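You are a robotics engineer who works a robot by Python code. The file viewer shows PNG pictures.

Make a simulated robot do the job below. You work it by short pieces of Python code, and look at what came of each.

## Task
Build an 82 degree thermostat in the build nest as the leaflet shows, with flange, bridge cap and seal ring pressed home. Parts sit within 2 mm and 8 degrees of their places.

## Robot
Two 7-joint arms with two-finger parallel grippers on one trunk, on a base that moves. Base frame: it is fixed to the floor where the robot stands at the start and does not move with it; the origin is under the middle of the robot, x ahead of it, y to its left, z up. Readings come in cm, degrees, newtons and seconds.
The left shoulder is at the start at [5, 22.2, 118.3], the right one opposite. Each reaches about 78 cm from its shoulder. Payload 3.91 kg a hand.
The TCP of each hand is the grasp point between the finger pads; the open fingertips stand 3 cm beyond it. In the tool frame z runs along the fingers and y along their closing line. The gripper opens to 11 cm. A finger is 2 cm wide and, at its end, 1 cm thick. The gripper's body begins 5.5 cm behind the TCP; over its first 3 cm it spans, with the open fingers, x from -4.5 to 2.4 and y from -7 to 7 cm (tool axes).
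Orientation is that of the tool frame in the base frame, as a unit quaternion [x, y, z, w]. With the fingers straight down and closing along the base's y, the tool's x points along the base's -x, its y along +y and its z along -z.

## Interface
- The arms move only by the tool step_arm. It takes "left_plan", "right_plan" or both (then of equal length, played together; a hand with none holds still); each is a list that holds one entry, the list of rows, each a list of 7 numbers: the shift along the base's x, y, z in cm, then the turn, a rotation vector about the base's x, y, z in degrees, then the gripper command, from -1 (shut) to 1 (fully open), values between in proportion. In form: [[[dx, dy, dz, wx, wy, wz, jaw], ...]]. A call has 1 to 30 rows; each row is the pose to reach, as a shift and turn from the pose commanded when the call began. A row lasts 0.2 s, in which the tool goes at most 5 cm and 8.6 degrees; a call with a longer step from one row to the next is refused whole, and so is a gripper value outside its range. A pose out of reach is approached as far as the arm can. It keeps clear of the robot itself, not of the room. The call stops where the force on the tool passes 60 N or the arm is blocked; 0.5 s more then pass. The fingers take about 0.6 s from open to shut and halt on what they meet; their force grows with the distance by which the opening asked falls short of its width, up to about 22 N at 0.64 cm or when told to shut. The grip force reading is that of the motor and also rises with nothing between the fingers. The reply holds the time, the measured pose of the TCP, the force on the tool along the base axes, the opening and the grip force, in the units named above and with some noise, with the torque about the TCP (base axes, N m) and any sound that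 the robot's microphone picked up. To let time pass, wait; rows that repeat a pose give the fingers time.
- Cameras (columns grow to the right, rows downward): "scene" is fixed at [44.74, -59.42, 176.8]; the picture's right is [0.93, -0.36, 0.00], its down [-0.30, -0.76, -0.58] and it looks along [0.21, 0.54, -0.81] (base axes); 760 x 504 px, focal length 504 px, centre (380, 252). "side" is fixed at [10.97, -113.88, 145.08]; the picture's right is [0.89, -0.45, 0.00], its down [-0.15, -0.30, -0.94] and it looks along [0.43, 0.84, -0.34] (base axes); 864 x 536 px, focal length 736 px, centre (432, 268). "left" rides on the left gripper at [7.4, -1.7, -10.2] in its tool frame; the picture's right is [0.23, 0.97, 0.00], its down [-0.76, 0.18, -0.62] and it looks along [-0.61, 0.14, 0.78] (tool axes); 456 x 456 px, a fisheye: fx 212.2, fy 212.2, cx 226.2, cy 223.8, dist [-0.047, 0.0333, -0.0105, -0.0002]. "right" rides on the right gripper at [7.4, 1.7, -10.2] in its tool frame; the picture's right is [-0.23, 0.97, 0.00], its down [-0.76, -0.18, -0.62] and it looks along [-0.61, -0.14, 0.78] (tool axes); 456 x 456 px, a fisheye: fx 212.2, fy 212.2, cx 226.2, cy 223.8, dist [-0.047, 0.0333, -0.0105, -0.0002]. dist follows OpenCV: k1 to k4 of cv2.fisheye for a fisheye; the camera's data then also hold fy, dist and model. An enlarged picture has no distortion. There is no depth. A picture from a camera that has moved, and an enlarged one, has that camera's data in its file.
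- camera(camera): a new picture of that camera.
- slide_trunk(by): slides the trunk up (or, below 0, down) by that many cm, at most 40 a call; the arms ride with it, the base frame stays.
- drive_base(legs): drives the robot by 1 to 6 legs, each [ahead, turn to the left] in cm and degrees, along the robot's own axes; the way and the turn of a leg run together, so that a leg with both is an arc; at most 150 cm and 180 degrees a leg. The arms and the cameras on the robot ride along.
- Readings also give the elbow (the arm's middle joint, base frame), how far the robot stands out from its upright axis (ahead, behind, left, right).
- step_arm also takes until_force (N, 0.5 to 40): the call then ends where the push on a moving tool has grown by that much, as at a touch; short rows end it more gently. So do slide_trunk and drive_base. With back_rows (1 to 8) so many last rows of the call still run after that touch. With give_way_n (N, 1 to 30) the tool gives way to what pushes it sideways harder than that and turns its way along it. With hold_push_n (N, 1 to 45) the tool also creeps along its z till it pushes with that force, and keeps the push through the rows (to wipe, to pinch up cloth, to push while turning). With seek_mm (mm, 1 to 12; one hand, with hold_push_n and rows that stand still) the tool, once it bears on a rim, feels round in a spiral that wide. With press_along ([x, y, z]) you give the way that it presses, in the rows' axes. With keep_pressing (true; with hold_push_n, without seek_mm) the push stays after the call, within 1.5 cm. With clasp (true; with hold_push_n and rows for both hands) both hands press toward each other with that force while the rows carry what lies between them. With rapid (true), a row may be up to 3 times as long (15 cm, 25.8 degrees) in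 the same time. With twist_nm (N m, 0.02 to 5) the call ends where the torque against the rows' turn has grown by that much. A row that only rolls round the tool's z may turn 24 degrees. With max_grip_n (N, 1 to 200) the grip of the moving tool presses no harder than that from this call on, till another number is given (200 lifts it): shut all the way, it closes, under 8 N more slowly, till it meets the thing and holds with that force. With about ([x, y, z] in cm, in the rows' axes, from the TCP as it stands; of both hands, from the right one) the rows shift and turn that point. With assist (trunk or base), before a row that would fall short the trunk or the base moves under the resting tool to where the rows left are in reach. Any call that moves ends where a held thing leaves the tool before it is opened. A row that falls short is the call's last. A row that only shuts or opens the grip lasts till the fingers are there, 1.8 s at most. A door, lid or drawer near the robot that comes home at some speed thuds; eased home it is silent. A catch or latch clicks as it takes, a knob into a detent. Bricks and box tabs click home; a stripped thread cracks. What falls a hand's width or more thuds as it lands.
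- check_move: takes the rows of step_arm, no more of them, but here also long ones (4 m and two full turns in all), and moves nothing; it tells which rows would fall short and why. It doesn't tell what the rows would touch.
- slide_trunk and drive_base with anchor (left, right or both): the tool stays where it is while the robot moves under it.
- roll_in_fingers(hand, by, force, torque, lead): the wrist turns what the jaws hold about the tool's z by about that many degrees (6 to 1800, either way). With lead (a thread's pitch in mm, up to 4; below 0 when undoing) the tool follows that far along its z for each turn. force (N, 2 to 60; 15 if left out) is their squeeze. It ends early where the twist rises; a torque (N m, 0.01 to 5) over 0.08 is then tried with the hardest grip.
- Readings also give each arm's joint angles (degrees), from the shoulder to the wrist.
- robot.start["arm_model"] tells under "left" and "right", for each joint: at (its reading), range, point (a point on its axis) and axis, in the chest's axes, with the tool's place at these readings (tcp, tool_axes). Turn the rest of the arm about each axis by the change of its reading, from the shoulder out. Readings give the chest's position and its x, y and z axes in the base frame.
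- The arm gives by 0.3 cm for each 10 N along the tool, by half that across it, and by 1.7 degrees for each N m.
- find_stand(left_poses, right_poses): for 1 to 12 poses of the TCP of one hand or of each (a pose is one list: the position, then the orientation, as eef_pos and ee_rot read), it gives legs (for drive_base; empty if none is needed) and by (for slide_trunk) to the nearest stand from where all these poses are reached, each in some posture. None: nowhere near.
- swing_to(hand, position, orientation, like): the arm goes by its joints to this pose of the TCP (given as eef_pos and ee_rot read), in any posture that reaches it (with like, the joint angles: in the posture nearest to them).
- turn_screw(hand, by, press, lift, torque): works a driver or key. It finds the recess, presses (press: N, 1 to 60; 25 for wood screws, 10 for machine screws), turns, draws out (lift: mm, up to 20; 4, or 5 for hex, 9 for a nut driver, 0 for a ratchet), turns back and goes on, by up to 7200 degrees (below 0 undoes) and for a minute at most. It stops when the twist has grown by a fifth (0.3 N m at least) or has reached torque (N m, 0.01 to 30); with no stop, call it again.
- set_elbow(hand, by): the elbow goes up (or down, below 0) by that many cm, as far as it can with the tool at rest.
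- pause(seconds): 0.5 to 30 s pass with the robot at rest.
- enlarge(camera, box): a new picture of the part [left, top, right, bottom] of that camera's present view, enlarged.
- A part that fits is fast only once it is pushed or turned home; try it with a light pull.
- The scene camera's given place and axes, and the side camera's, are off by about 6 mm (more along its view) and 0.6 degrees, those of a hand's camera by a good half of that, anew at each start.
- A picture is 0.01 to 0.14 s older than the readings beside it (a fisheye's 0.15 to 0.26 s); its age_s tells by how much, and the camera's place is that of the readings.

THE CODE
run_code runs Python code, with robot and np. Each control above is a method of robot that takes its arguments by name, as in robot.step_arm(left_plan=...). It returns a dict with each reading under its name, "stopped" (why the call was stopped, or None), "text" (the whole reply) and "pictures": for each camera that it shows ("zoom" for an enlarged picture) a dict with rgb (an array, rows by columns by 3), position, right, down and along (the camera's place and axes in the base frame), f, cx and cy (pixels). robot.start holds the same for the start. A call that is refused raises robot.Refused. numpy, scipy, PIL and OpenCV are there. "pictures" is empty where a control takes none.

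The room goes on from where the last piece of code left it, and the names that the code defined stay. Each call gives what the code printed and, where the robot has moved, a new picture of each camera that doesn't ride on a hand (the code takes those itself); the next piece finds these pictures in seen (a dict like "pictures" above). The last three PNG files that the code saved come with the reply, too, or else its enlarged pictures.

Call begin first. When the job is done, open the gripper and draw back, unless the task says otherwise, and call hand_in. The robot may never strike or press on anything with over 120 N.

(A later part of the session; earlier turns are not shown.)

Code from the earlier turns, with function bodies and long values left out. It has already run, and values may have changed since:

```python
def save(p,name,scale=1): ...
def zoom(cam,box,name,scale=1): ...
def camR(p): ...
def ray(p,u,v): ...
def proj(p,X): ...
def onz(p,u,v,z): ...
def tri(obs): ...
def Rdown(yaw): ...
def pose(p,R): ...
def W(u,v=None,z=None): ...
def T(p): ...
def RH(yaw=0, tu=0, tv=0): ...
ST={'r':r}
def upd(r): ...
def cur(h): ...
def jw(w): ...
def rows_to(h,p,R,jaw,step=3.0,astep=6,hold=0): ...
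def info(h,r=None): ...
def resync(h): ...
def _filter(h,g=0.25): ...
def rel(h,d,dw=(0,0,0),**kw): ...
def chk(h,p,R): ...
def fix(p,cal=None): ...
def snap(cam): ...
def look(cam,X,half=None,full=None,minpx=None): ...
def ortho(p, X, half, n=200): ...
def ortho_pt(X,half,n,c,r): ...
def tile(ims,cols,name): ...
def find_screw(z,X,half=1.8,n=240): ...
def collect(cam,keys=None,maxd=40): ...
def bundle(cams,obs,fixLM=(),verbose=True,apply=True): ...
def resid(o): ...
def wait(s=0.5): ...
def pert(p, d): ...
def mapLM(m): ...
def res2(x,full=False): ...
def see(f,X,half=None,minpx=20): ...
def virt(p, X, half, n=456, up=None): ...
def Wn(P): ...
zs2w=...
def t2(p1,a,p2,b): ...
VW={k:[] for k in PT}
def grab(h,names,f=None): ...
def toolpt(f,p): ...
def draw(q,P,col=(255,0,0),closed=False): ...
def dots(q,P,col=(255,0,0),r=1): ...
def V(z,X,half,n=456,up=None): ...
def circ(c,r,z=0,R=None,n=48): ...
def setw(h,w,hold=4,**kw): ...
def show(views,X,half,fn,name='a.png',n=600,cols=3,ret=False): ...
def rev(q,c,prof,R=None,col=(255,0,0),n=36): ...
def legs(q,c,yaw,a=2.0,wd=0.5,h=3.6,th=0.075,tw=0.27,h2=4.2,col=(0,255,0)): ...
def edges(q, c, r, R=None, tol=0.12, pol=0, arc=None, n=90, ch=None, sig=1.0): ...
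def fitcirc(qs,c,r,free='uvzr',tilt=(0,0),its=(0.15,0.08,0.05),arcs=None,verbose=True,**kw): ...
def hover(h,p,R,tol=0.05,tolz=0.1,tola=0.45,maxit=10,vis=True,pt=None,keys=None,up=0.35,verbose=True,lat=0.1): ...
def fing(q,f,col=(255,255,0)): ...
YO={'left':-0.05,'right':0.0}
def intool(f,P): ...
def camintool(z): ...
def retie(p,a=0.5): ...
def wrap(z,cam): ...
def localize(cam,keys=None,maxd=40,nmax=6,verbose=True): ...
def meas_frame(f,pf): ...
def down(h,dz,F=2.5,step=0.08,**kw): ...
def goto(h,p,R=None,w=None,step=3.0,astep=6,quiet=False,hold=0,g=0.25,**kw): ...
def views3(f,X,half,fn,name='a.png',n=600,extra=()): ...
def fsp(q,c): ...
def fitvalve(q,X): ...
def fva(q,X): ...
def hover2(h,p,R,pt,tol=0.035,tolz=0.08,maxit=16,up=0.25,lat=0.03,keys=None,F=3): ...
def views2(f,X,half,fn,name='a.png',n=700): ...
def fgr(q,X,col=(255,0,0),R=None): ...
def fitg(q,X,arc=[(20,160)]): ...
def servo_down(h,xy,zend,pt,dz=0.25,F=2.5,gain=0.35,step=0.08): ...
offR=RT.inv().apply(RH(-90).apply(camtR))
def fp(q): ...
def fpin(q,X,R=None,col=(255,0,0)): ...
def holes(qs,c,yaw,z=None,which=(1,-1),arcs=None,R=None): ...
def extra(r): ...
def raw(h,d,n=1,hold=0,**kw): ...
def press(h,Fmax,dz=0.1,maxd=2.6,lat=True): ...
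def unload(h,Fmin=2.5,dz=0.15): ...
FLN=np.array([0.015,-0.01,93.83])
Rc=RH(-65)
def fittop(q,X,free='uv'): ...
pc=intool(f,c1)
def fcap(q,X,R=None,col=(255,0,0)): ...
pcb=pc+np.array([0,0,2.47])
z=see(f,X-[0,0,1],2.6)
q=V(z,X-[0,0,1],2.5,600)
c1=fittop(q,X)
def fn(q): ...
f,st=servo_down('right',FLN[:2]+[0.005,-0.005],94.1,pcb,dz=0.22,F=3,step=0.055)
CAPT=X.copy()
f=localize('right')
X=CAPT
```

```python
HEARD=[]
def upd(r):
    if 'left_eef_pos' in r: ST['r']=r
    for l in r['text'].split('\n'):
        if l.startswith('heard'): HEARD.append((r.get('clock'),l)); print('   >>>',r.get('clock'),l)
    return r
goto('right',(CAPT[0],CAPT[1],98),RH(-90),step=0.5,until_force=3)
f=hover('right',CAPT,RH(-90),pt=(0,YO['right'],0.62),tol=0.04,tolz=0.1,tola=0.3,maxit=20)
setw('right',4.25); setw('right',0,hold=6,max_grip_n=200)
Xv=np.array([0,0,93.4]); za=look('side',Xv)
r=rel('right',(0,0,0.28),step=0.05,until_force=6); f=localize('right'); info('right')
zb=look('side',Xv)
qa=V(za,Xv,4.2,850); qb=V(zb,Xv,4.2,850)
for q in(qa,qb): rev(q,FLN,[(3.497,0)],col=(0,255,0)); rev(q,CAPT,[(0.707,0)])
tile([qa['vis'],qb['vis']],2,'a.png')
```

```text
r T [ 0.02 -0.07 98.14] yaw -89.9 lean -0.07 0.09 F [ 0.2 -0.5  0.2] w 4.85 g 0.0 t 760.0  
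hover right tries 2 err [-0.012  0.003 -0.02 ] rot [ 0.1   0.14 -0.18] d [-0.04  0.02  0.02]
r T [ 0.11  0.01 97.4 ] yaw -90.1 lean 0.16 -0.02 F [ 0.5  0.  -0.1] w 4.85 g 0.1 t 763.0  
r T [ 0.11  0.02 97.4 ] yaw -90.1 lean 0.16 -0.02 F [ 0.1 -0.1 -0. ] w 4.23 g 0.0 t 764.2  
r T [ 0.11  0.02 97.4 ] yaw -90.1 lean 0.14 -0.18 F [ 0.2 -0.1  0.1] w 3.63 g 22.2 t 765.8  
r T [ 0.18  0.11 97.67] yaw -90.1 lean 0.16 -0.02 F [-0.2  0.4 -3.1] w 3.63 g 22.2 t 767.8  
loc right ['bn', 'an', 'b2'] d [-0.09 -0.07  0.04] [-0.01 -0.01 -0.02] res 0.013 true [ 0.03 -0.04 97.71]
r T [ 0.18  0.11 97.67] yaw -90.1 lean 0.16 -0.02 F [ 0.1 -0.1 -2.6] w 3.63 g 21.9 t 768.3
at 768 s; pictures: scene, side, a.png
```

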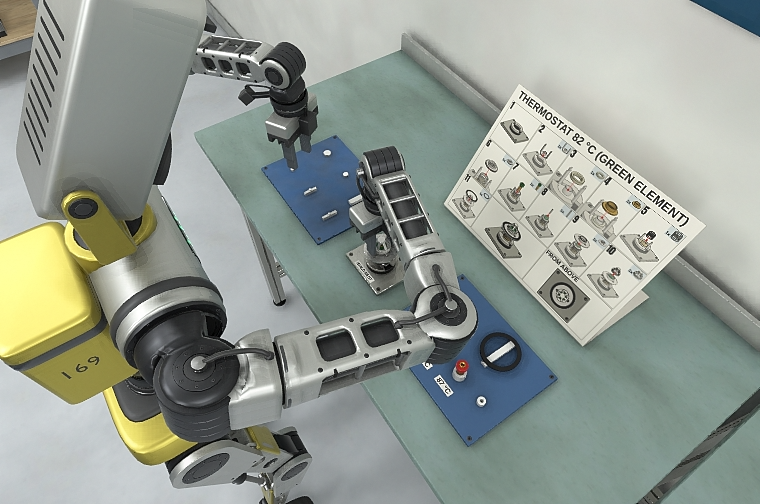

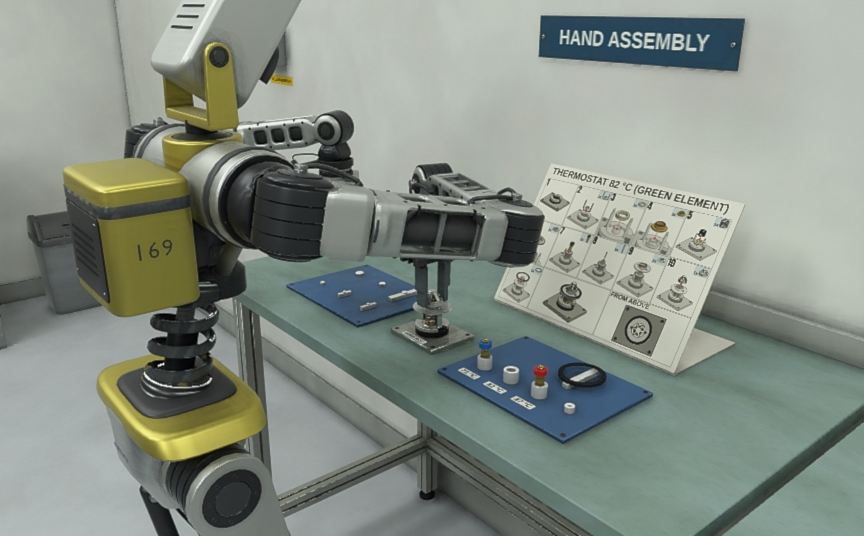

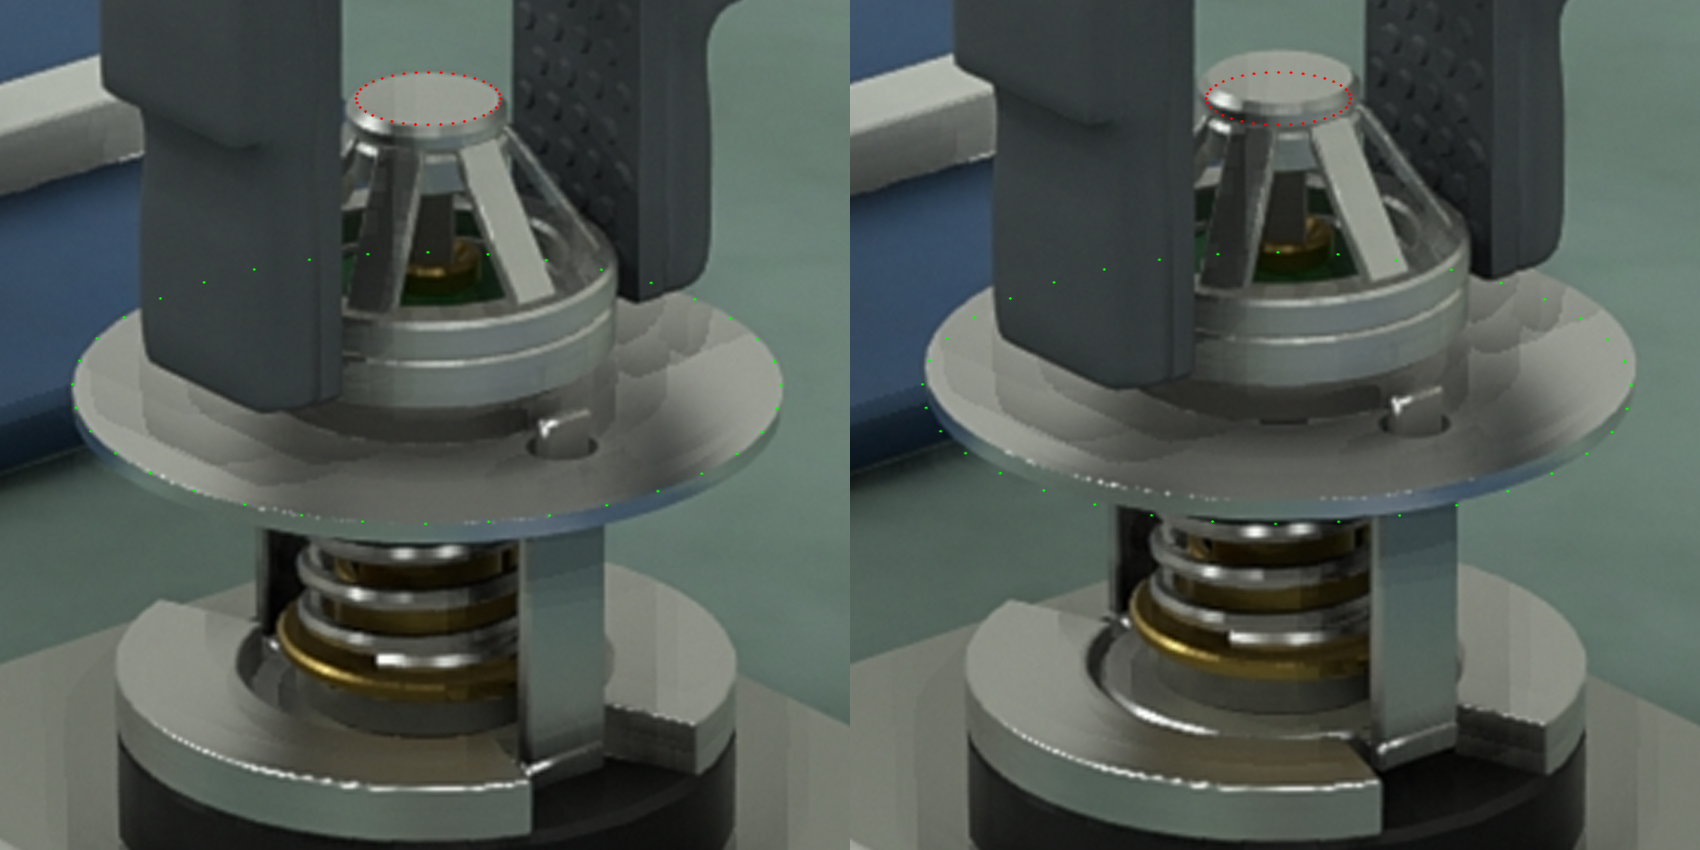

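```python
pc2=np.array([0.0,0.025,0.6])
f,st=servo_down('right',(0.02,-0.01),96.7,pc2,dz=0.2,F=4.5,step=0.05)
setw('right',4.8,hold=5)
rel('right',(0,0,4),step=0.7)
goto('right',(-offR[0],-offR[1],102),RH(-90)); f=localize('right'); z=see(f,(0,0,94),3.9)
q=V(z,(0,0,94),3.8,600,up=[1,0,0]); FLN,r1,t1=fitcirc([q],(0,0,93.82),3.497,free='uv',pol=0,its=(0.1,0.06,0.04)); fittop(q,CAPT); ims=[q['vis']]
SL=np.array([6.8,-29.03,90.1])
goto('right',(SL[0],SL[1]-3,100),RH(-90),w=9); f=localize('right'); VW['seal'].append(see(f,SL,4.4))
qs=[V(z,SL,4.3,600) for z in VW['seal']]
cs,rs_,ts=fitcirc(qs,SL,3.78,free='uvzrab',pol=1,ch=[0,0.5,1],its=(0.2,0.1,0.05),arcs=[[(5,175)]]*4)
ci,ri,ti=fitcirc(qs,SL,3.0,free='uvzrab',pol=-1,ch=[0,0.5,1],its=(0.2,0.1,0.05),arcs=[[(185,355)]]*4)
q=V(zs2w,SL,4.3,600); rev(q,cs,[(rs_,0),(rs_,-0.45)]); rev(q,ci,[(ri,0)])
tile(ims+[x['vis'] for x in qs+[q]],3,'a.png')
zoom('side',[505,262,540,305],'b.png');
```

```text
[ 0.044 -0.034 96.917] F [-0.4  0.  -3. ] n 3  []
    [ 0.042 -0.024 96.873] F [-0.2 -0.5  2.6] n 3  []
    [ 0.041 -0.024 96.874] F [-0.5 -0.7  4.8] n 3  []
    [ 0.042 -0.023 96.869] F [-0.3 -1.   7.9] n 3  []
    [ 0.04  -0.014 96.857] F [ 0.9 -2.1 10.2] n 3  []
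    [ 0.047  0.034 96.703] F [-0.  -2.6 11.6] n 3  []
r T [ 0.17  0.15 97.21] yaw -90.2 lean -0.25 -0.05 F [ 0.  -0.1 -0. ] w 4.8 g 0.1 t 780.7  
r T [  0.03  -0.12 100.77] yaw -90.2 lean -0.25 -0.05 F [ 0.2 -0.   0.4] w 4.8 g 0.0 t 782.3  
r T [ -1.74  -7.07 102.15] yaw -90.2 lean -0.18 -0.14 F [0.5 0.2 0.3] w 4.8 g 0.2 t 783.3  
loc right ['an', 'dn', 'cn', 'a2', 'b2'] d [-0.03 -0.06  0.06] [-0.02 -0.02  0.02] res 0.015 true [ -1.88  -7.07 102.22]
circle [ 0.04  -0.008 93.82 ] r 3.497 tilt 0.0 0.0 n 84 med 0.004
circle [ 0.03  -0.023 96.862] r 0.707 tilt 0.0 0.0 n 90 med 0.002
r T [  6.91 -32.06  99.92] yaw -90.1 lean 0.07 -0.09 F [-0.4  0.9 -0.4] w 8.99 g 0.1 t 786.1  
loc right ['c2', 'd2'] d [0.01 0.01 0.09] [-0.    0.    0.03] res 0.002 true [  6.82 -32.03  99.92]
circle [  6.8   -29.001  90.149] r 3.778 tilt 0.3 -0.2 n 171 med 0.004
circle [  6.818 -28.982  90.125] r 2.989 tilt 0.6 -0.0 n 158 med 0.006
at 787 s; pictures: scene, side, a.png, b.png
```

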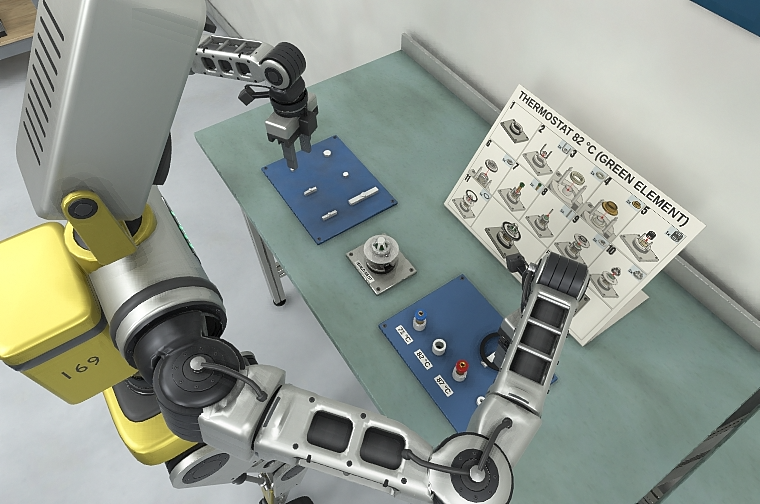

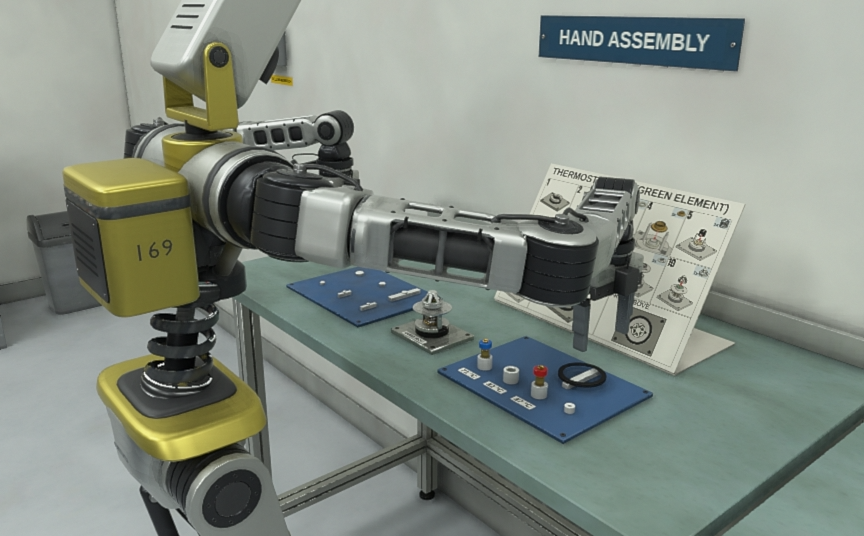

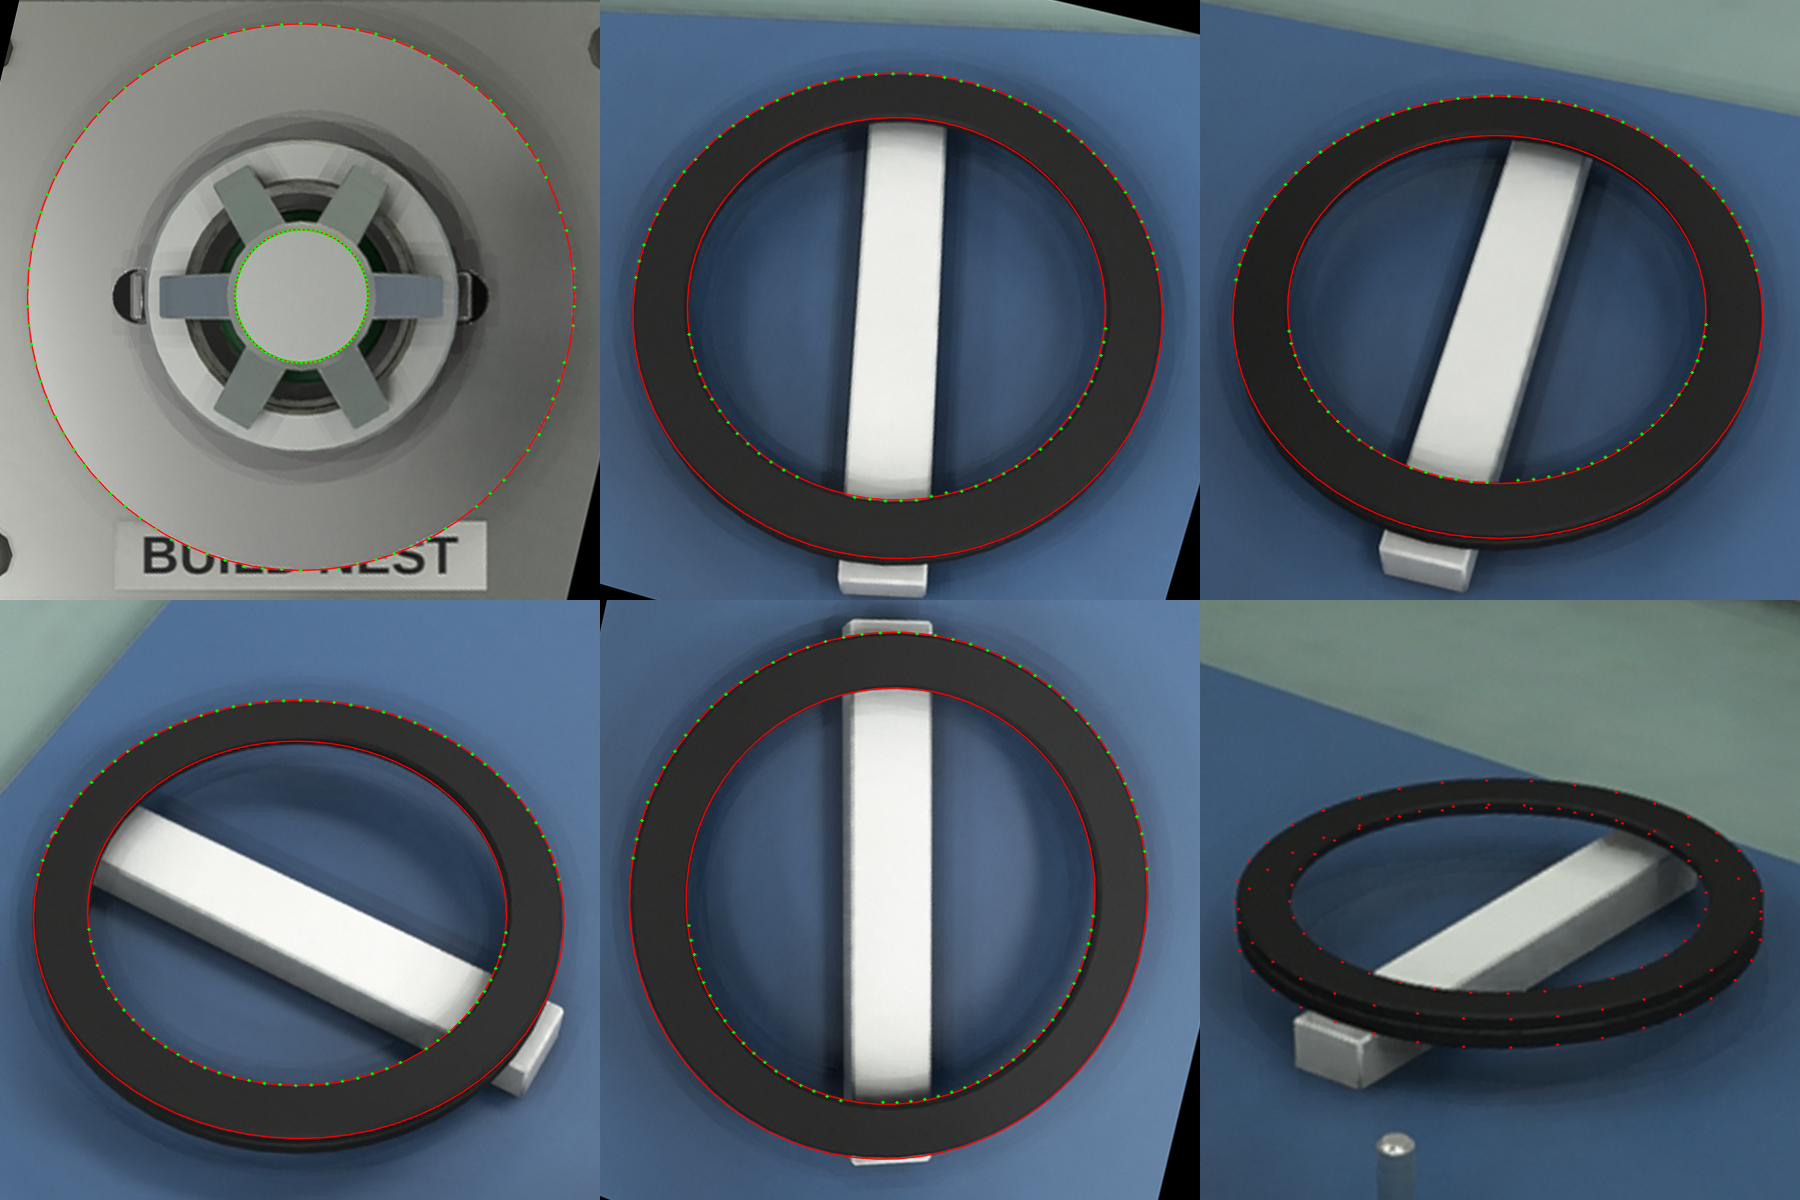

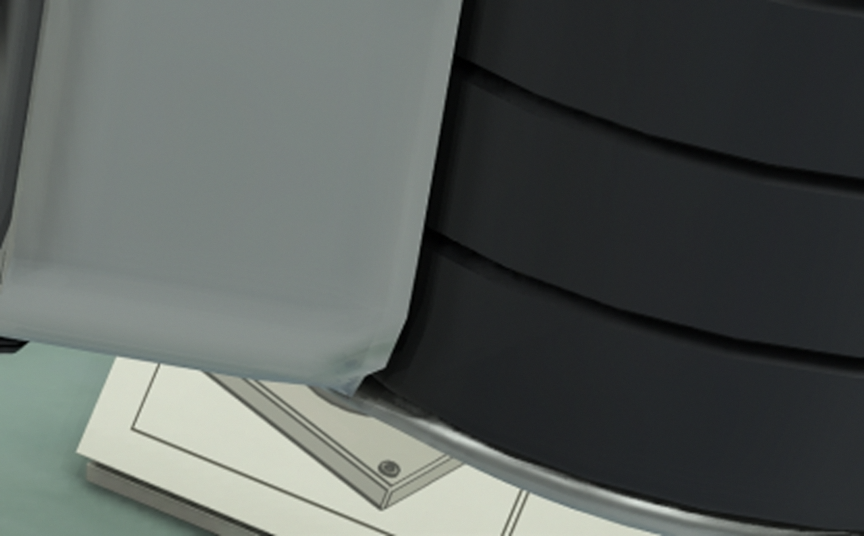

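```python
print(info('right'))
print(cs, FLN, CAPT)
```

```text
r T [  6.9  -32.04  99.92] yaw -90.1 lean -0.02 -0.16 F [-0.2  0.1 -0.2] w 8.99 g 0.0 t 786.6  
None
[  6.8   -29.001  90.149] [ 0.04  -0.008 93.82 ] [ 0.028 -0.018 96.862]
at 787 s; pictures: none, as the robot has not moved
```

```python
f=localize('right')
views3(f,cs,5,lambda q:rev(q,cs,[(3.79,0),(2.99,0)]),name='a.png')
z=zoom('scene',[380,60,760,312],'b.png')
```

```text
loc right ['c2', 'd2'] d [0.01 0.02 0.09] [-0.    0.    0.02] res 0.002 true [  6.83 -32.02  99.93]
at 787 s; pictures: scene, side, a.png, b.png
```

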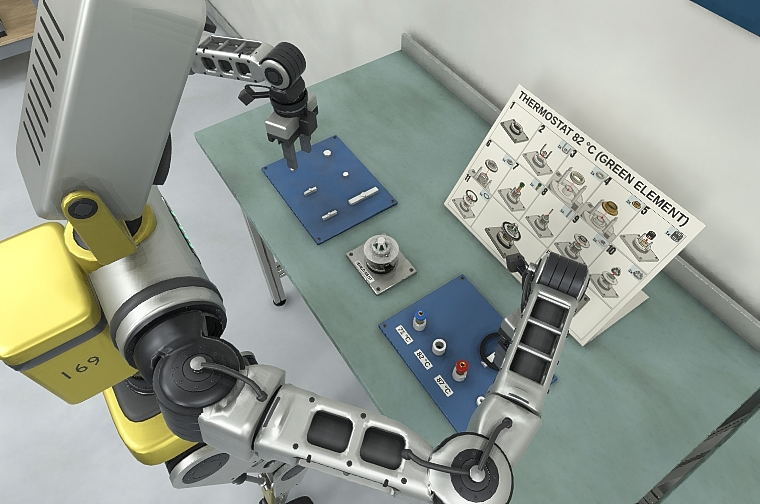

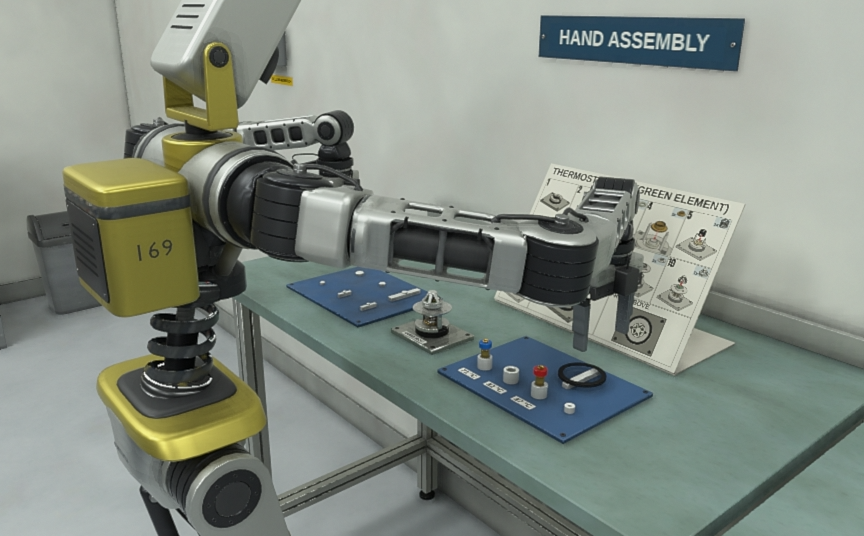

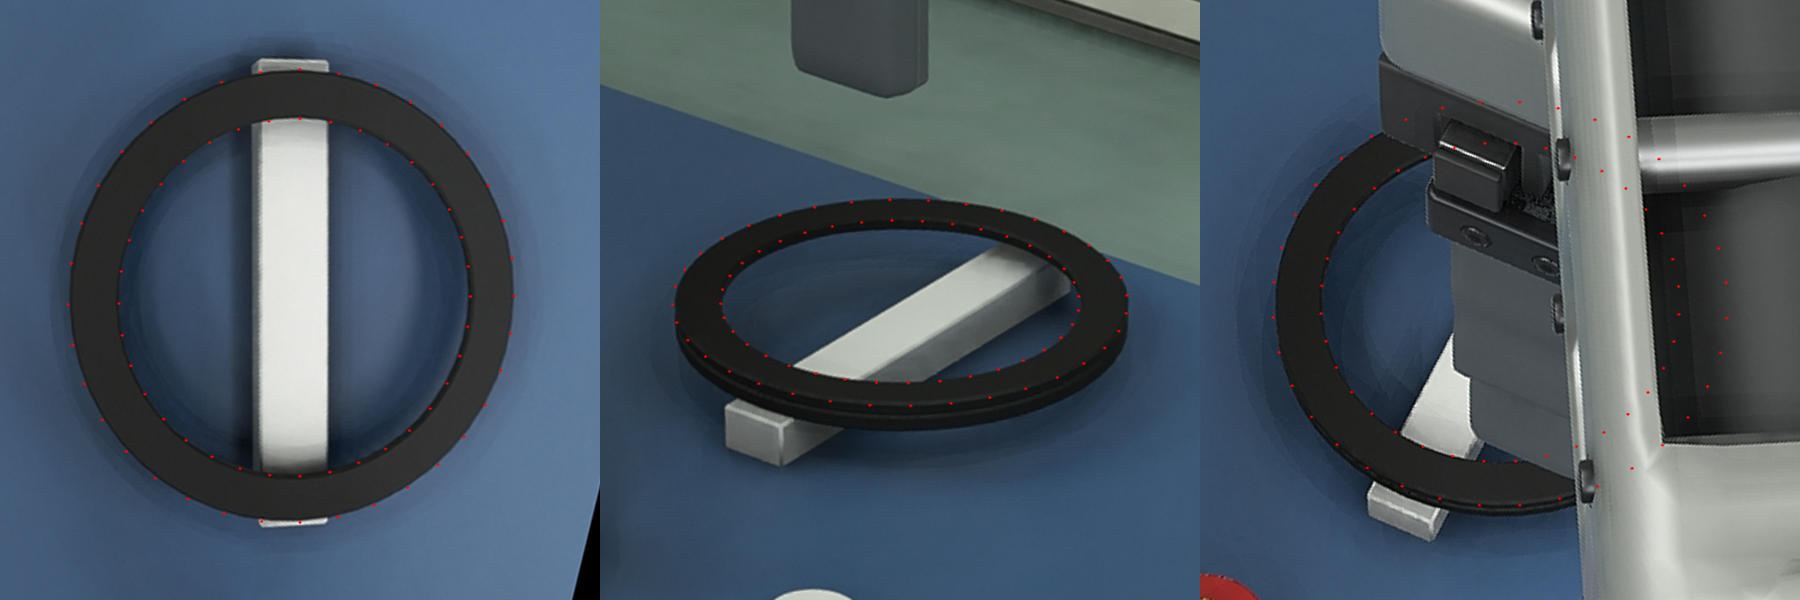

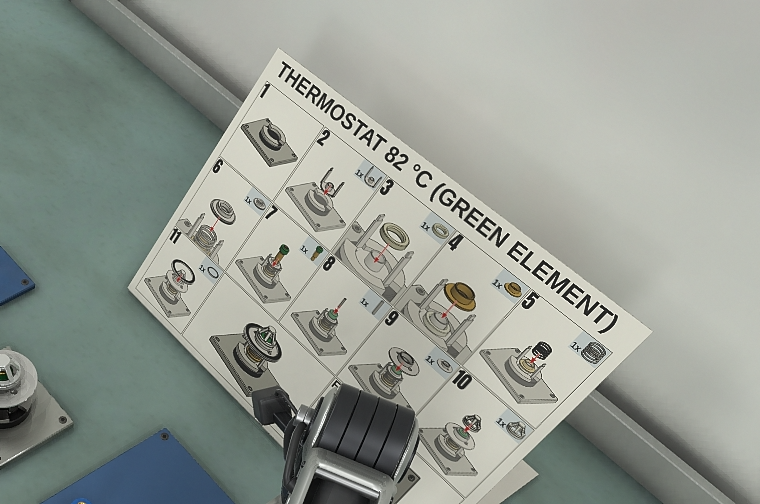

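```python
a=robot.enlarge(camera='scene',box=[440,180,506,224])['pictures']['zoom']['rgb']
b=robot.enlarge(camera='scene',box=[470,212,548,264])['pictures']['zoom']['rgb']
c=robot.enlarge(camera='side',box=[596,300,686,356])['pictures']['zoom']['rgb']
d=look('side',cs,half=3)['rgb']
tile([a,b,c,d],2,'a.png')
```

```text
at 787 s; pictures: a.png
```

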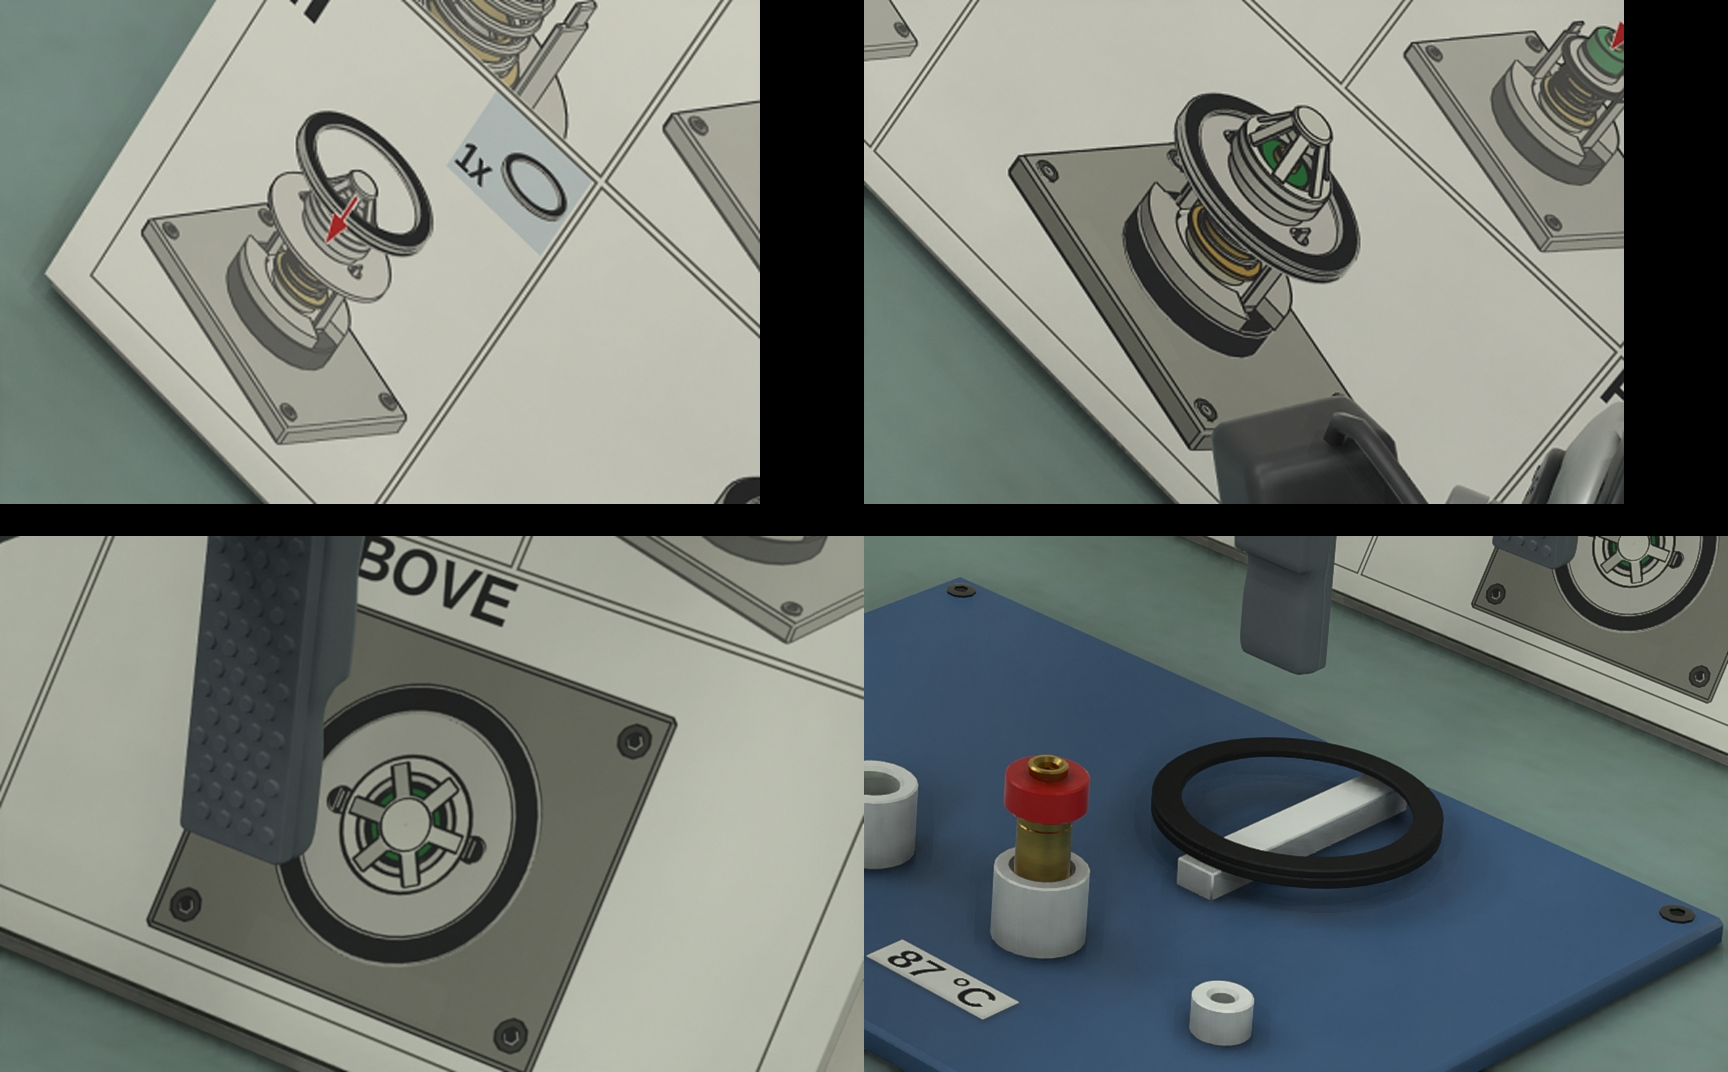

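```python
h='right'
goto(h,[6.8,-29.0,98],RH(0),w=9.4)
f=hover(h,[6.8,-29.0,94.2],RH(0),pt=[0,YO[h],0],tol=0.06)
q1=V(see(f,cs,5),cs,4.6,700); q2=V(look('side',cs),cs,4.6,700); q3=V(look('scene',cs),cs,4.6,700)
c1=fitcirc([q1,q2,q3],cs,3.78,pol=1,ch=[0,0.5,1],arcs=[[(5,175)]]*3)
for q in (q1,q2,q3): fing(q,f)
tile([q['vis'][50:650,50:650] for q in (q1,q2,q3)],3,'a.png')
```

```text
r T [  6.58 -28.91  97.86] yaw 0.2 lean -0.02 -0.23 F [-0.7 -0.3  0.4] w 9.37 g 0.1 t 790.7  
hover right tries 6 err [-0.051  0.02   0.058] rot [-0.36  0.33 -0.02] d [-0.07  0.08  0.03]
r T [  6.92 -29.07  94.2 ] yaw -0.1 lean 0.25 0.20 F [0.1 0.2 0. ] w 9.37 g 0.1 t 802.1  
circle [  6.827 -28.994  90.178] r 3.738 tilt 0.0 0.0 n 98 med 0.006
at 802 s; pictures: scene, side, a.png
```

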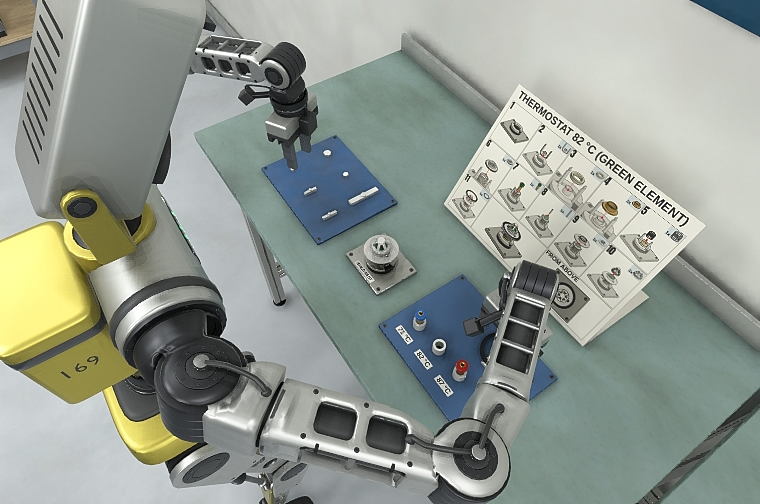

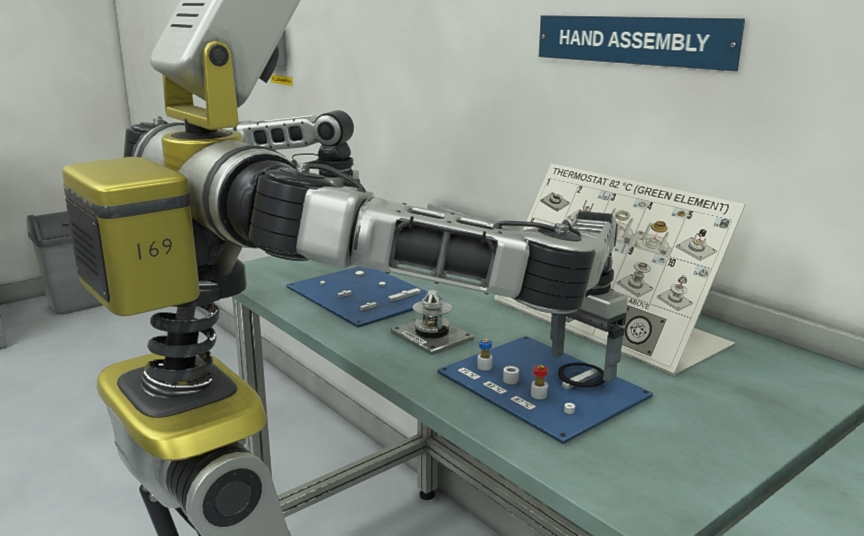

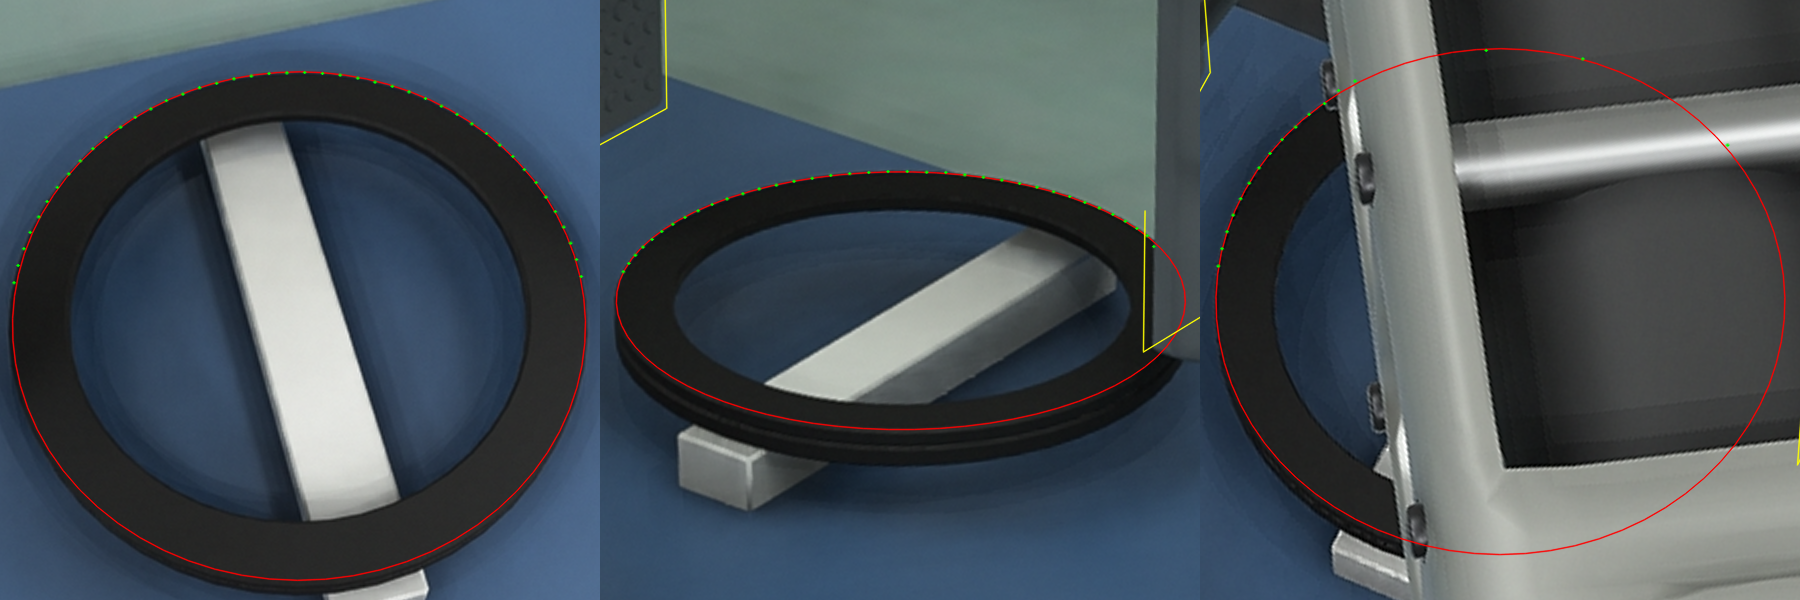

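```python
rel(h,(0,0,-1.6),step=0.4,until_force=4)
f=hover(h,[6.80,-29.0,92.32],RH(0),pt=[0,YO[h],0],tol=0.05,tolz=0.08,tola=0.35,maxit=12)
setw(h,8.2)
f=localize(h)
views2(f,cs,5,lambda q:(rev(q,cs,[(3.79,0),(2.99,0)]),fing(q,f)))
```

```text
r T [  6.79 -28.99  92.53] yaw -0.1 lean 0.25 0.20 F [ 0.  -0.7 -0.3] w 9.37 g 0.1 t 803.4  
hover right tries 2 err [-0.004 -0.049 -0.012] rot [0.1  0.1  0.02] d [-0.01  0.02  0.01]
r T [  6.88 -29.05  92.31] yaw 0.1 lean 0.10 -0.13 F [ 0.6  0.2 -0.3] w 9.37 g 0.1 t 806.4  
r T [  6.88 -29.05  92.31] yaw 0.1 lean 0.10 -0.13 F [-0.  -0.1  0.2] w 8.18 g 0.1 t 807.6  
loc right ['b2'] d [-0.01  0.02  0.01] [0. 0. 0.] res 0.000 true [  6.8  -29.08  92.31]
at 808 s; pictures: scene, side, a.png
```

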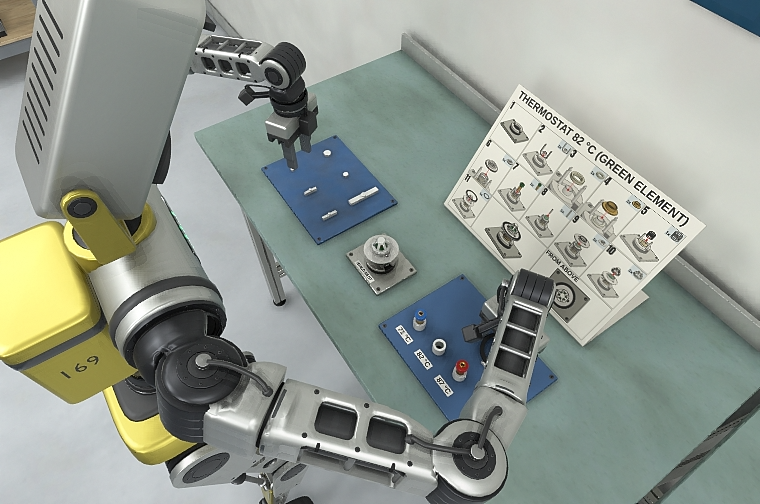

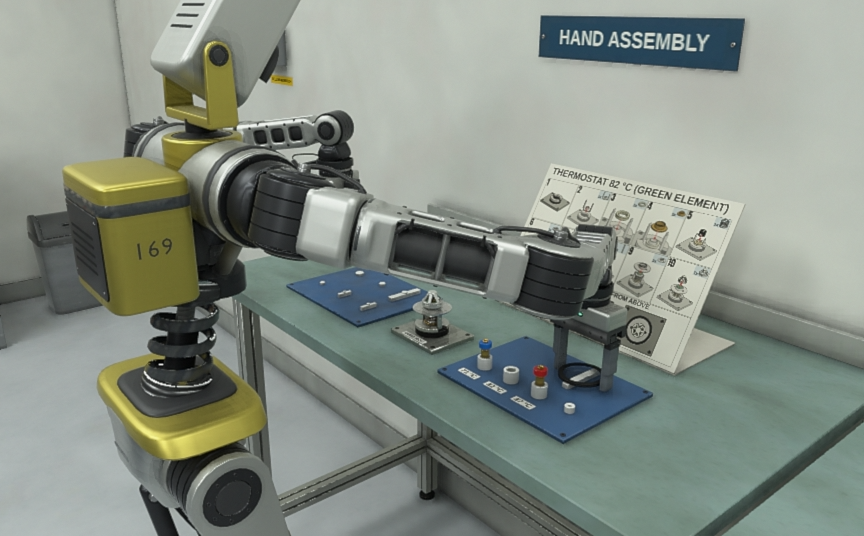

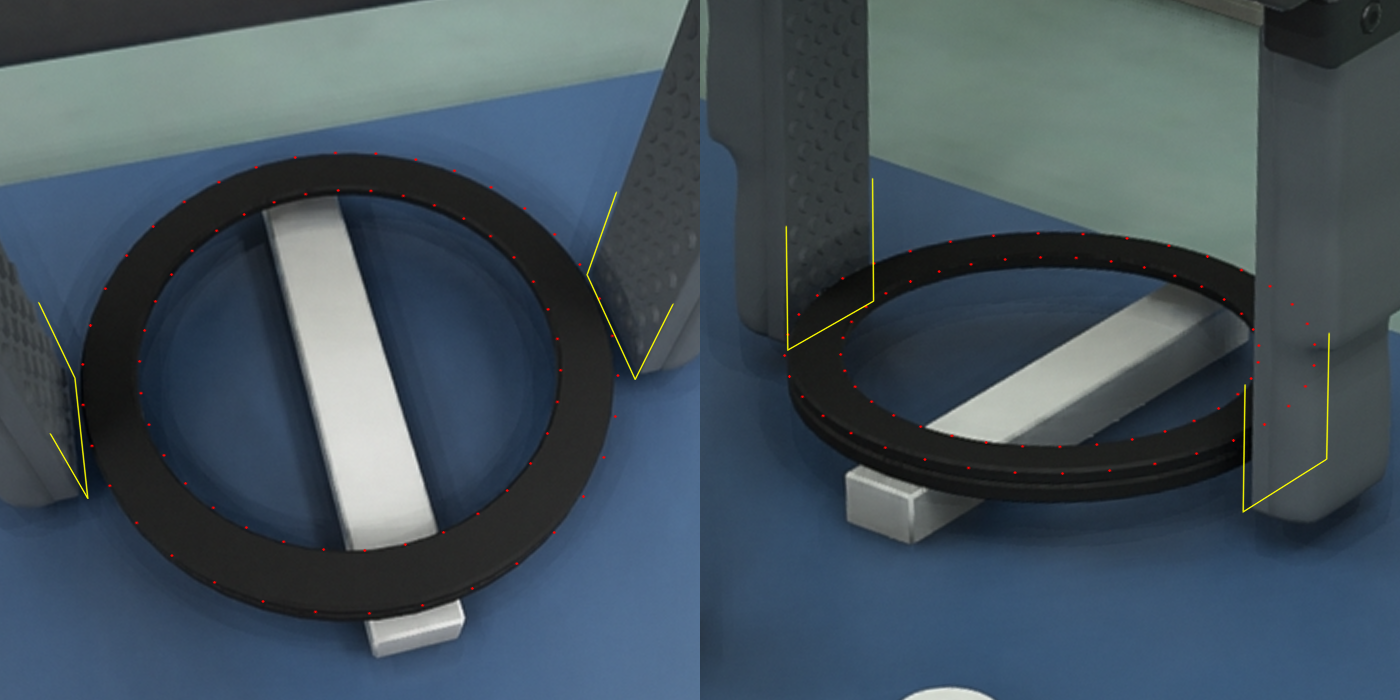

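```python
r=setw(h,6.6,hold=8,max_grip_n=5)
r=setw(h,6.6,hold=5,max_grip_n=12)
f=localize(h)
views2(f,cs,5,lambda q:(rev(q,cs,[(3.79,0),(2.99,0)]),fing(q,f)))
```

```text
r T [  6.87 -29.05  92.31] yaw 0.1 lean 0.10 -0.13 F [0.1 0.2 0.1] w 7.52 g 5.3 t 810.5  
r T [  6.87 -29.05  92.31] yaw 0.1 lean 0.10 -0.13 F [ 0.1  0.1 -0.2] w 7.52 g 10.8 t 811.6  
loc right ['b2'] d [-0.01  0.02  0.01] [0. 0. 0.] res 0.000 true [  6.79 -29.08  92.31]
at 812 s; pictures: scene, side, a.png
```

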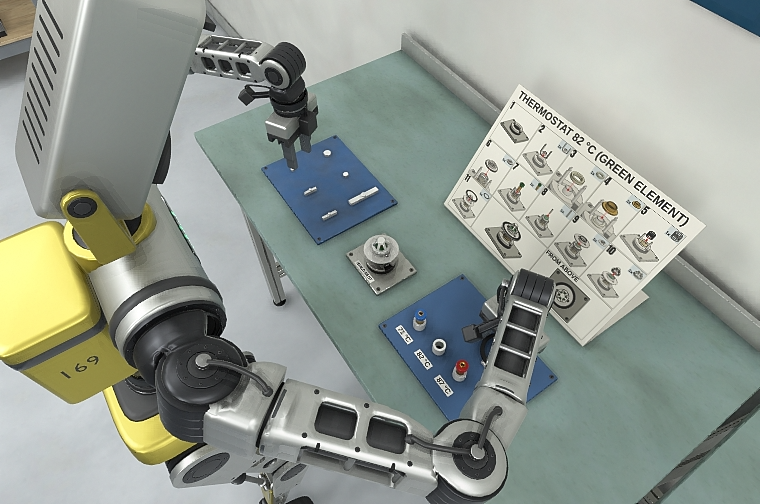

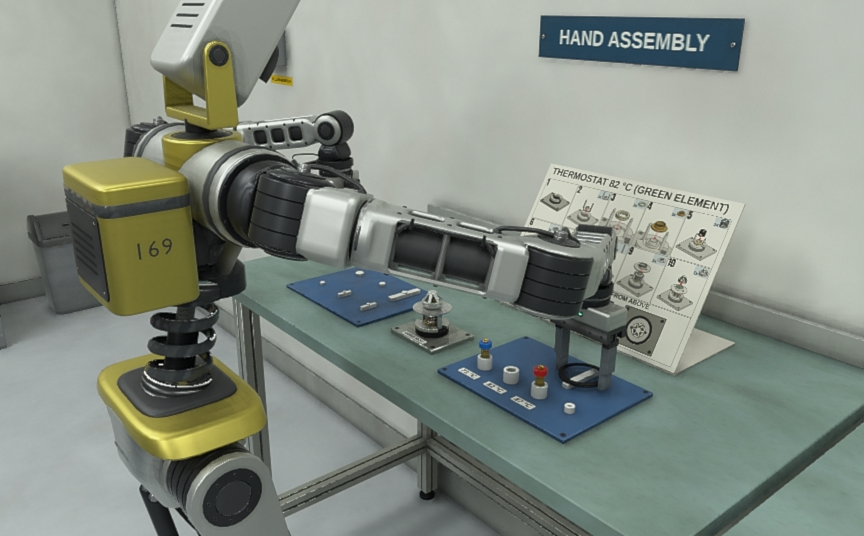

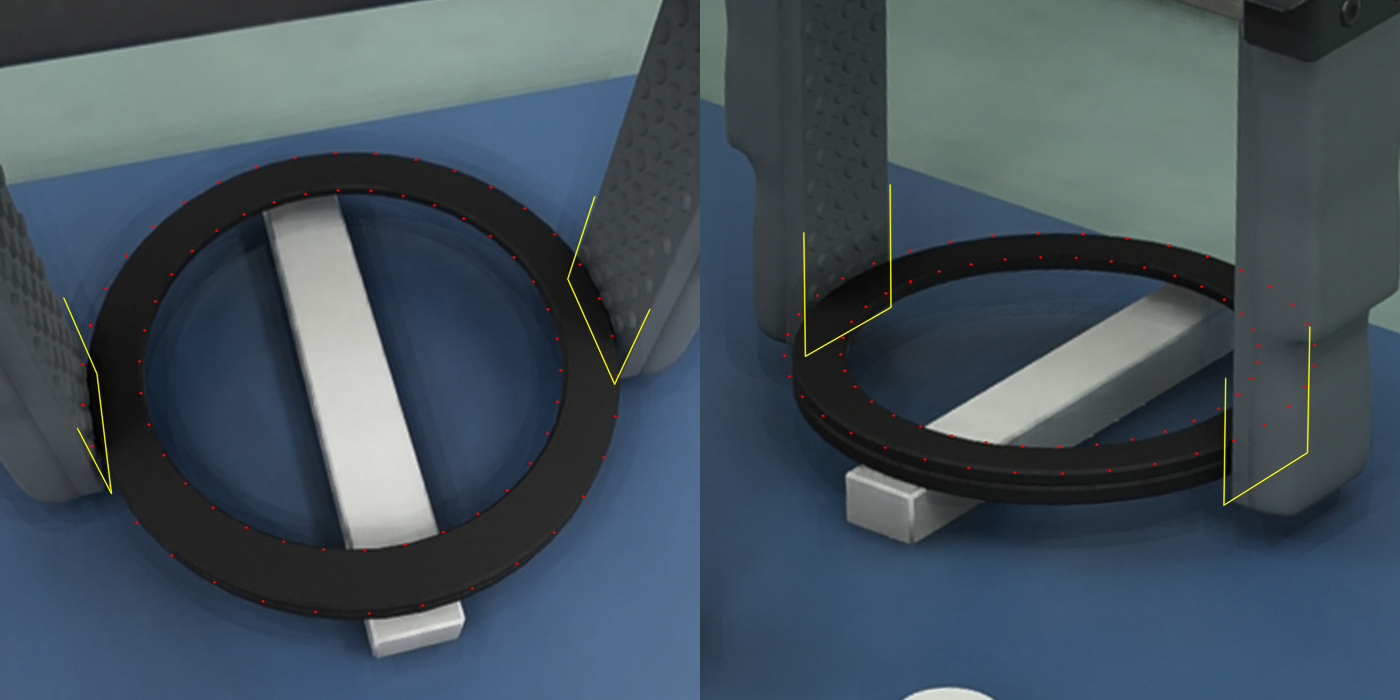

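```python
r=setw(h,6.6,hold=5,max_grip_n=200)
f0=localize(h); pS=intool(f0,[6.81,-29.06,90.165]); print('ring top centre in tool',pS.round(3))
rel(h,(0,0,0.6),step=0.15); rel(h,(0,0,2.4),step=0.6)
def ringfit(f,c,cams=('hand','side'),tilt=(0,0),free='uvzab',name='a.png'):
    qs=[V(see(f,c,5) if k=='hand' else look(k,c),c,4.6,700) for k in cams]
    o=fitcirc(qs,c,3.745,free=free,tilt=tilt,pol=1,ch=[0,0.5,1],arcs=[[(15,165)]]*len(qs))
    i=fitcirc(qs,c,3.0,free=free,tilt=tilt,pol=-1,ch=[0,0.5,1],arcs=[[(190,350)]]*len(qs))
    if name: tile([q['vis'] for q in qs],len(qs),name)
    return o,i,qs
f=localize(h); c=toolpt(f,pS); print(c)
o,i,qs=ringfit(f,c)
```

```text
r T [  6.87 -29.05  92.31] yaw 0.1 lean 0.10 -0.13 F [-0.   0.1  0. ] w 7.45 g 21.3 t 813.2  
loc right ['b2'] d [-0.01  0.02  0.01] [0. 0. 0.] res 0.000 true [  6.79 -29.08  92.31]
ring top centre in tool [-0.02   0.017  2.144]
r T [  6.85 -29.08  92.85] yaw 0.1 lean 0.10 -0.13 F [-0.2  0.3  0.3] w 7.45 g 21.4 t 814.9  
r T [  6.96 -29.06  95.37] yaw 0.1 lean 0.10 -0.13 F [ 0.2 -0.6  0.7] w 7.45 g 20.5 t 816.2  
loc right ['b2'] d [ 0.   -0.05 -0.05] [-0. -0. -0.] res 0.001 true [  6.83 -29.12  95.37]
[  6.85  -29.097  93.225]
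circle [  6.874 -29.08   93.216] r 3.745 tilt -0.5 0.1 n 63 med 0.004
circle [  6.871 -29.095  93.147] r 3.000 tilt -0.1 0.9 n 69 med 0.003
at 817 s; pictures: scene, side, a.png
```

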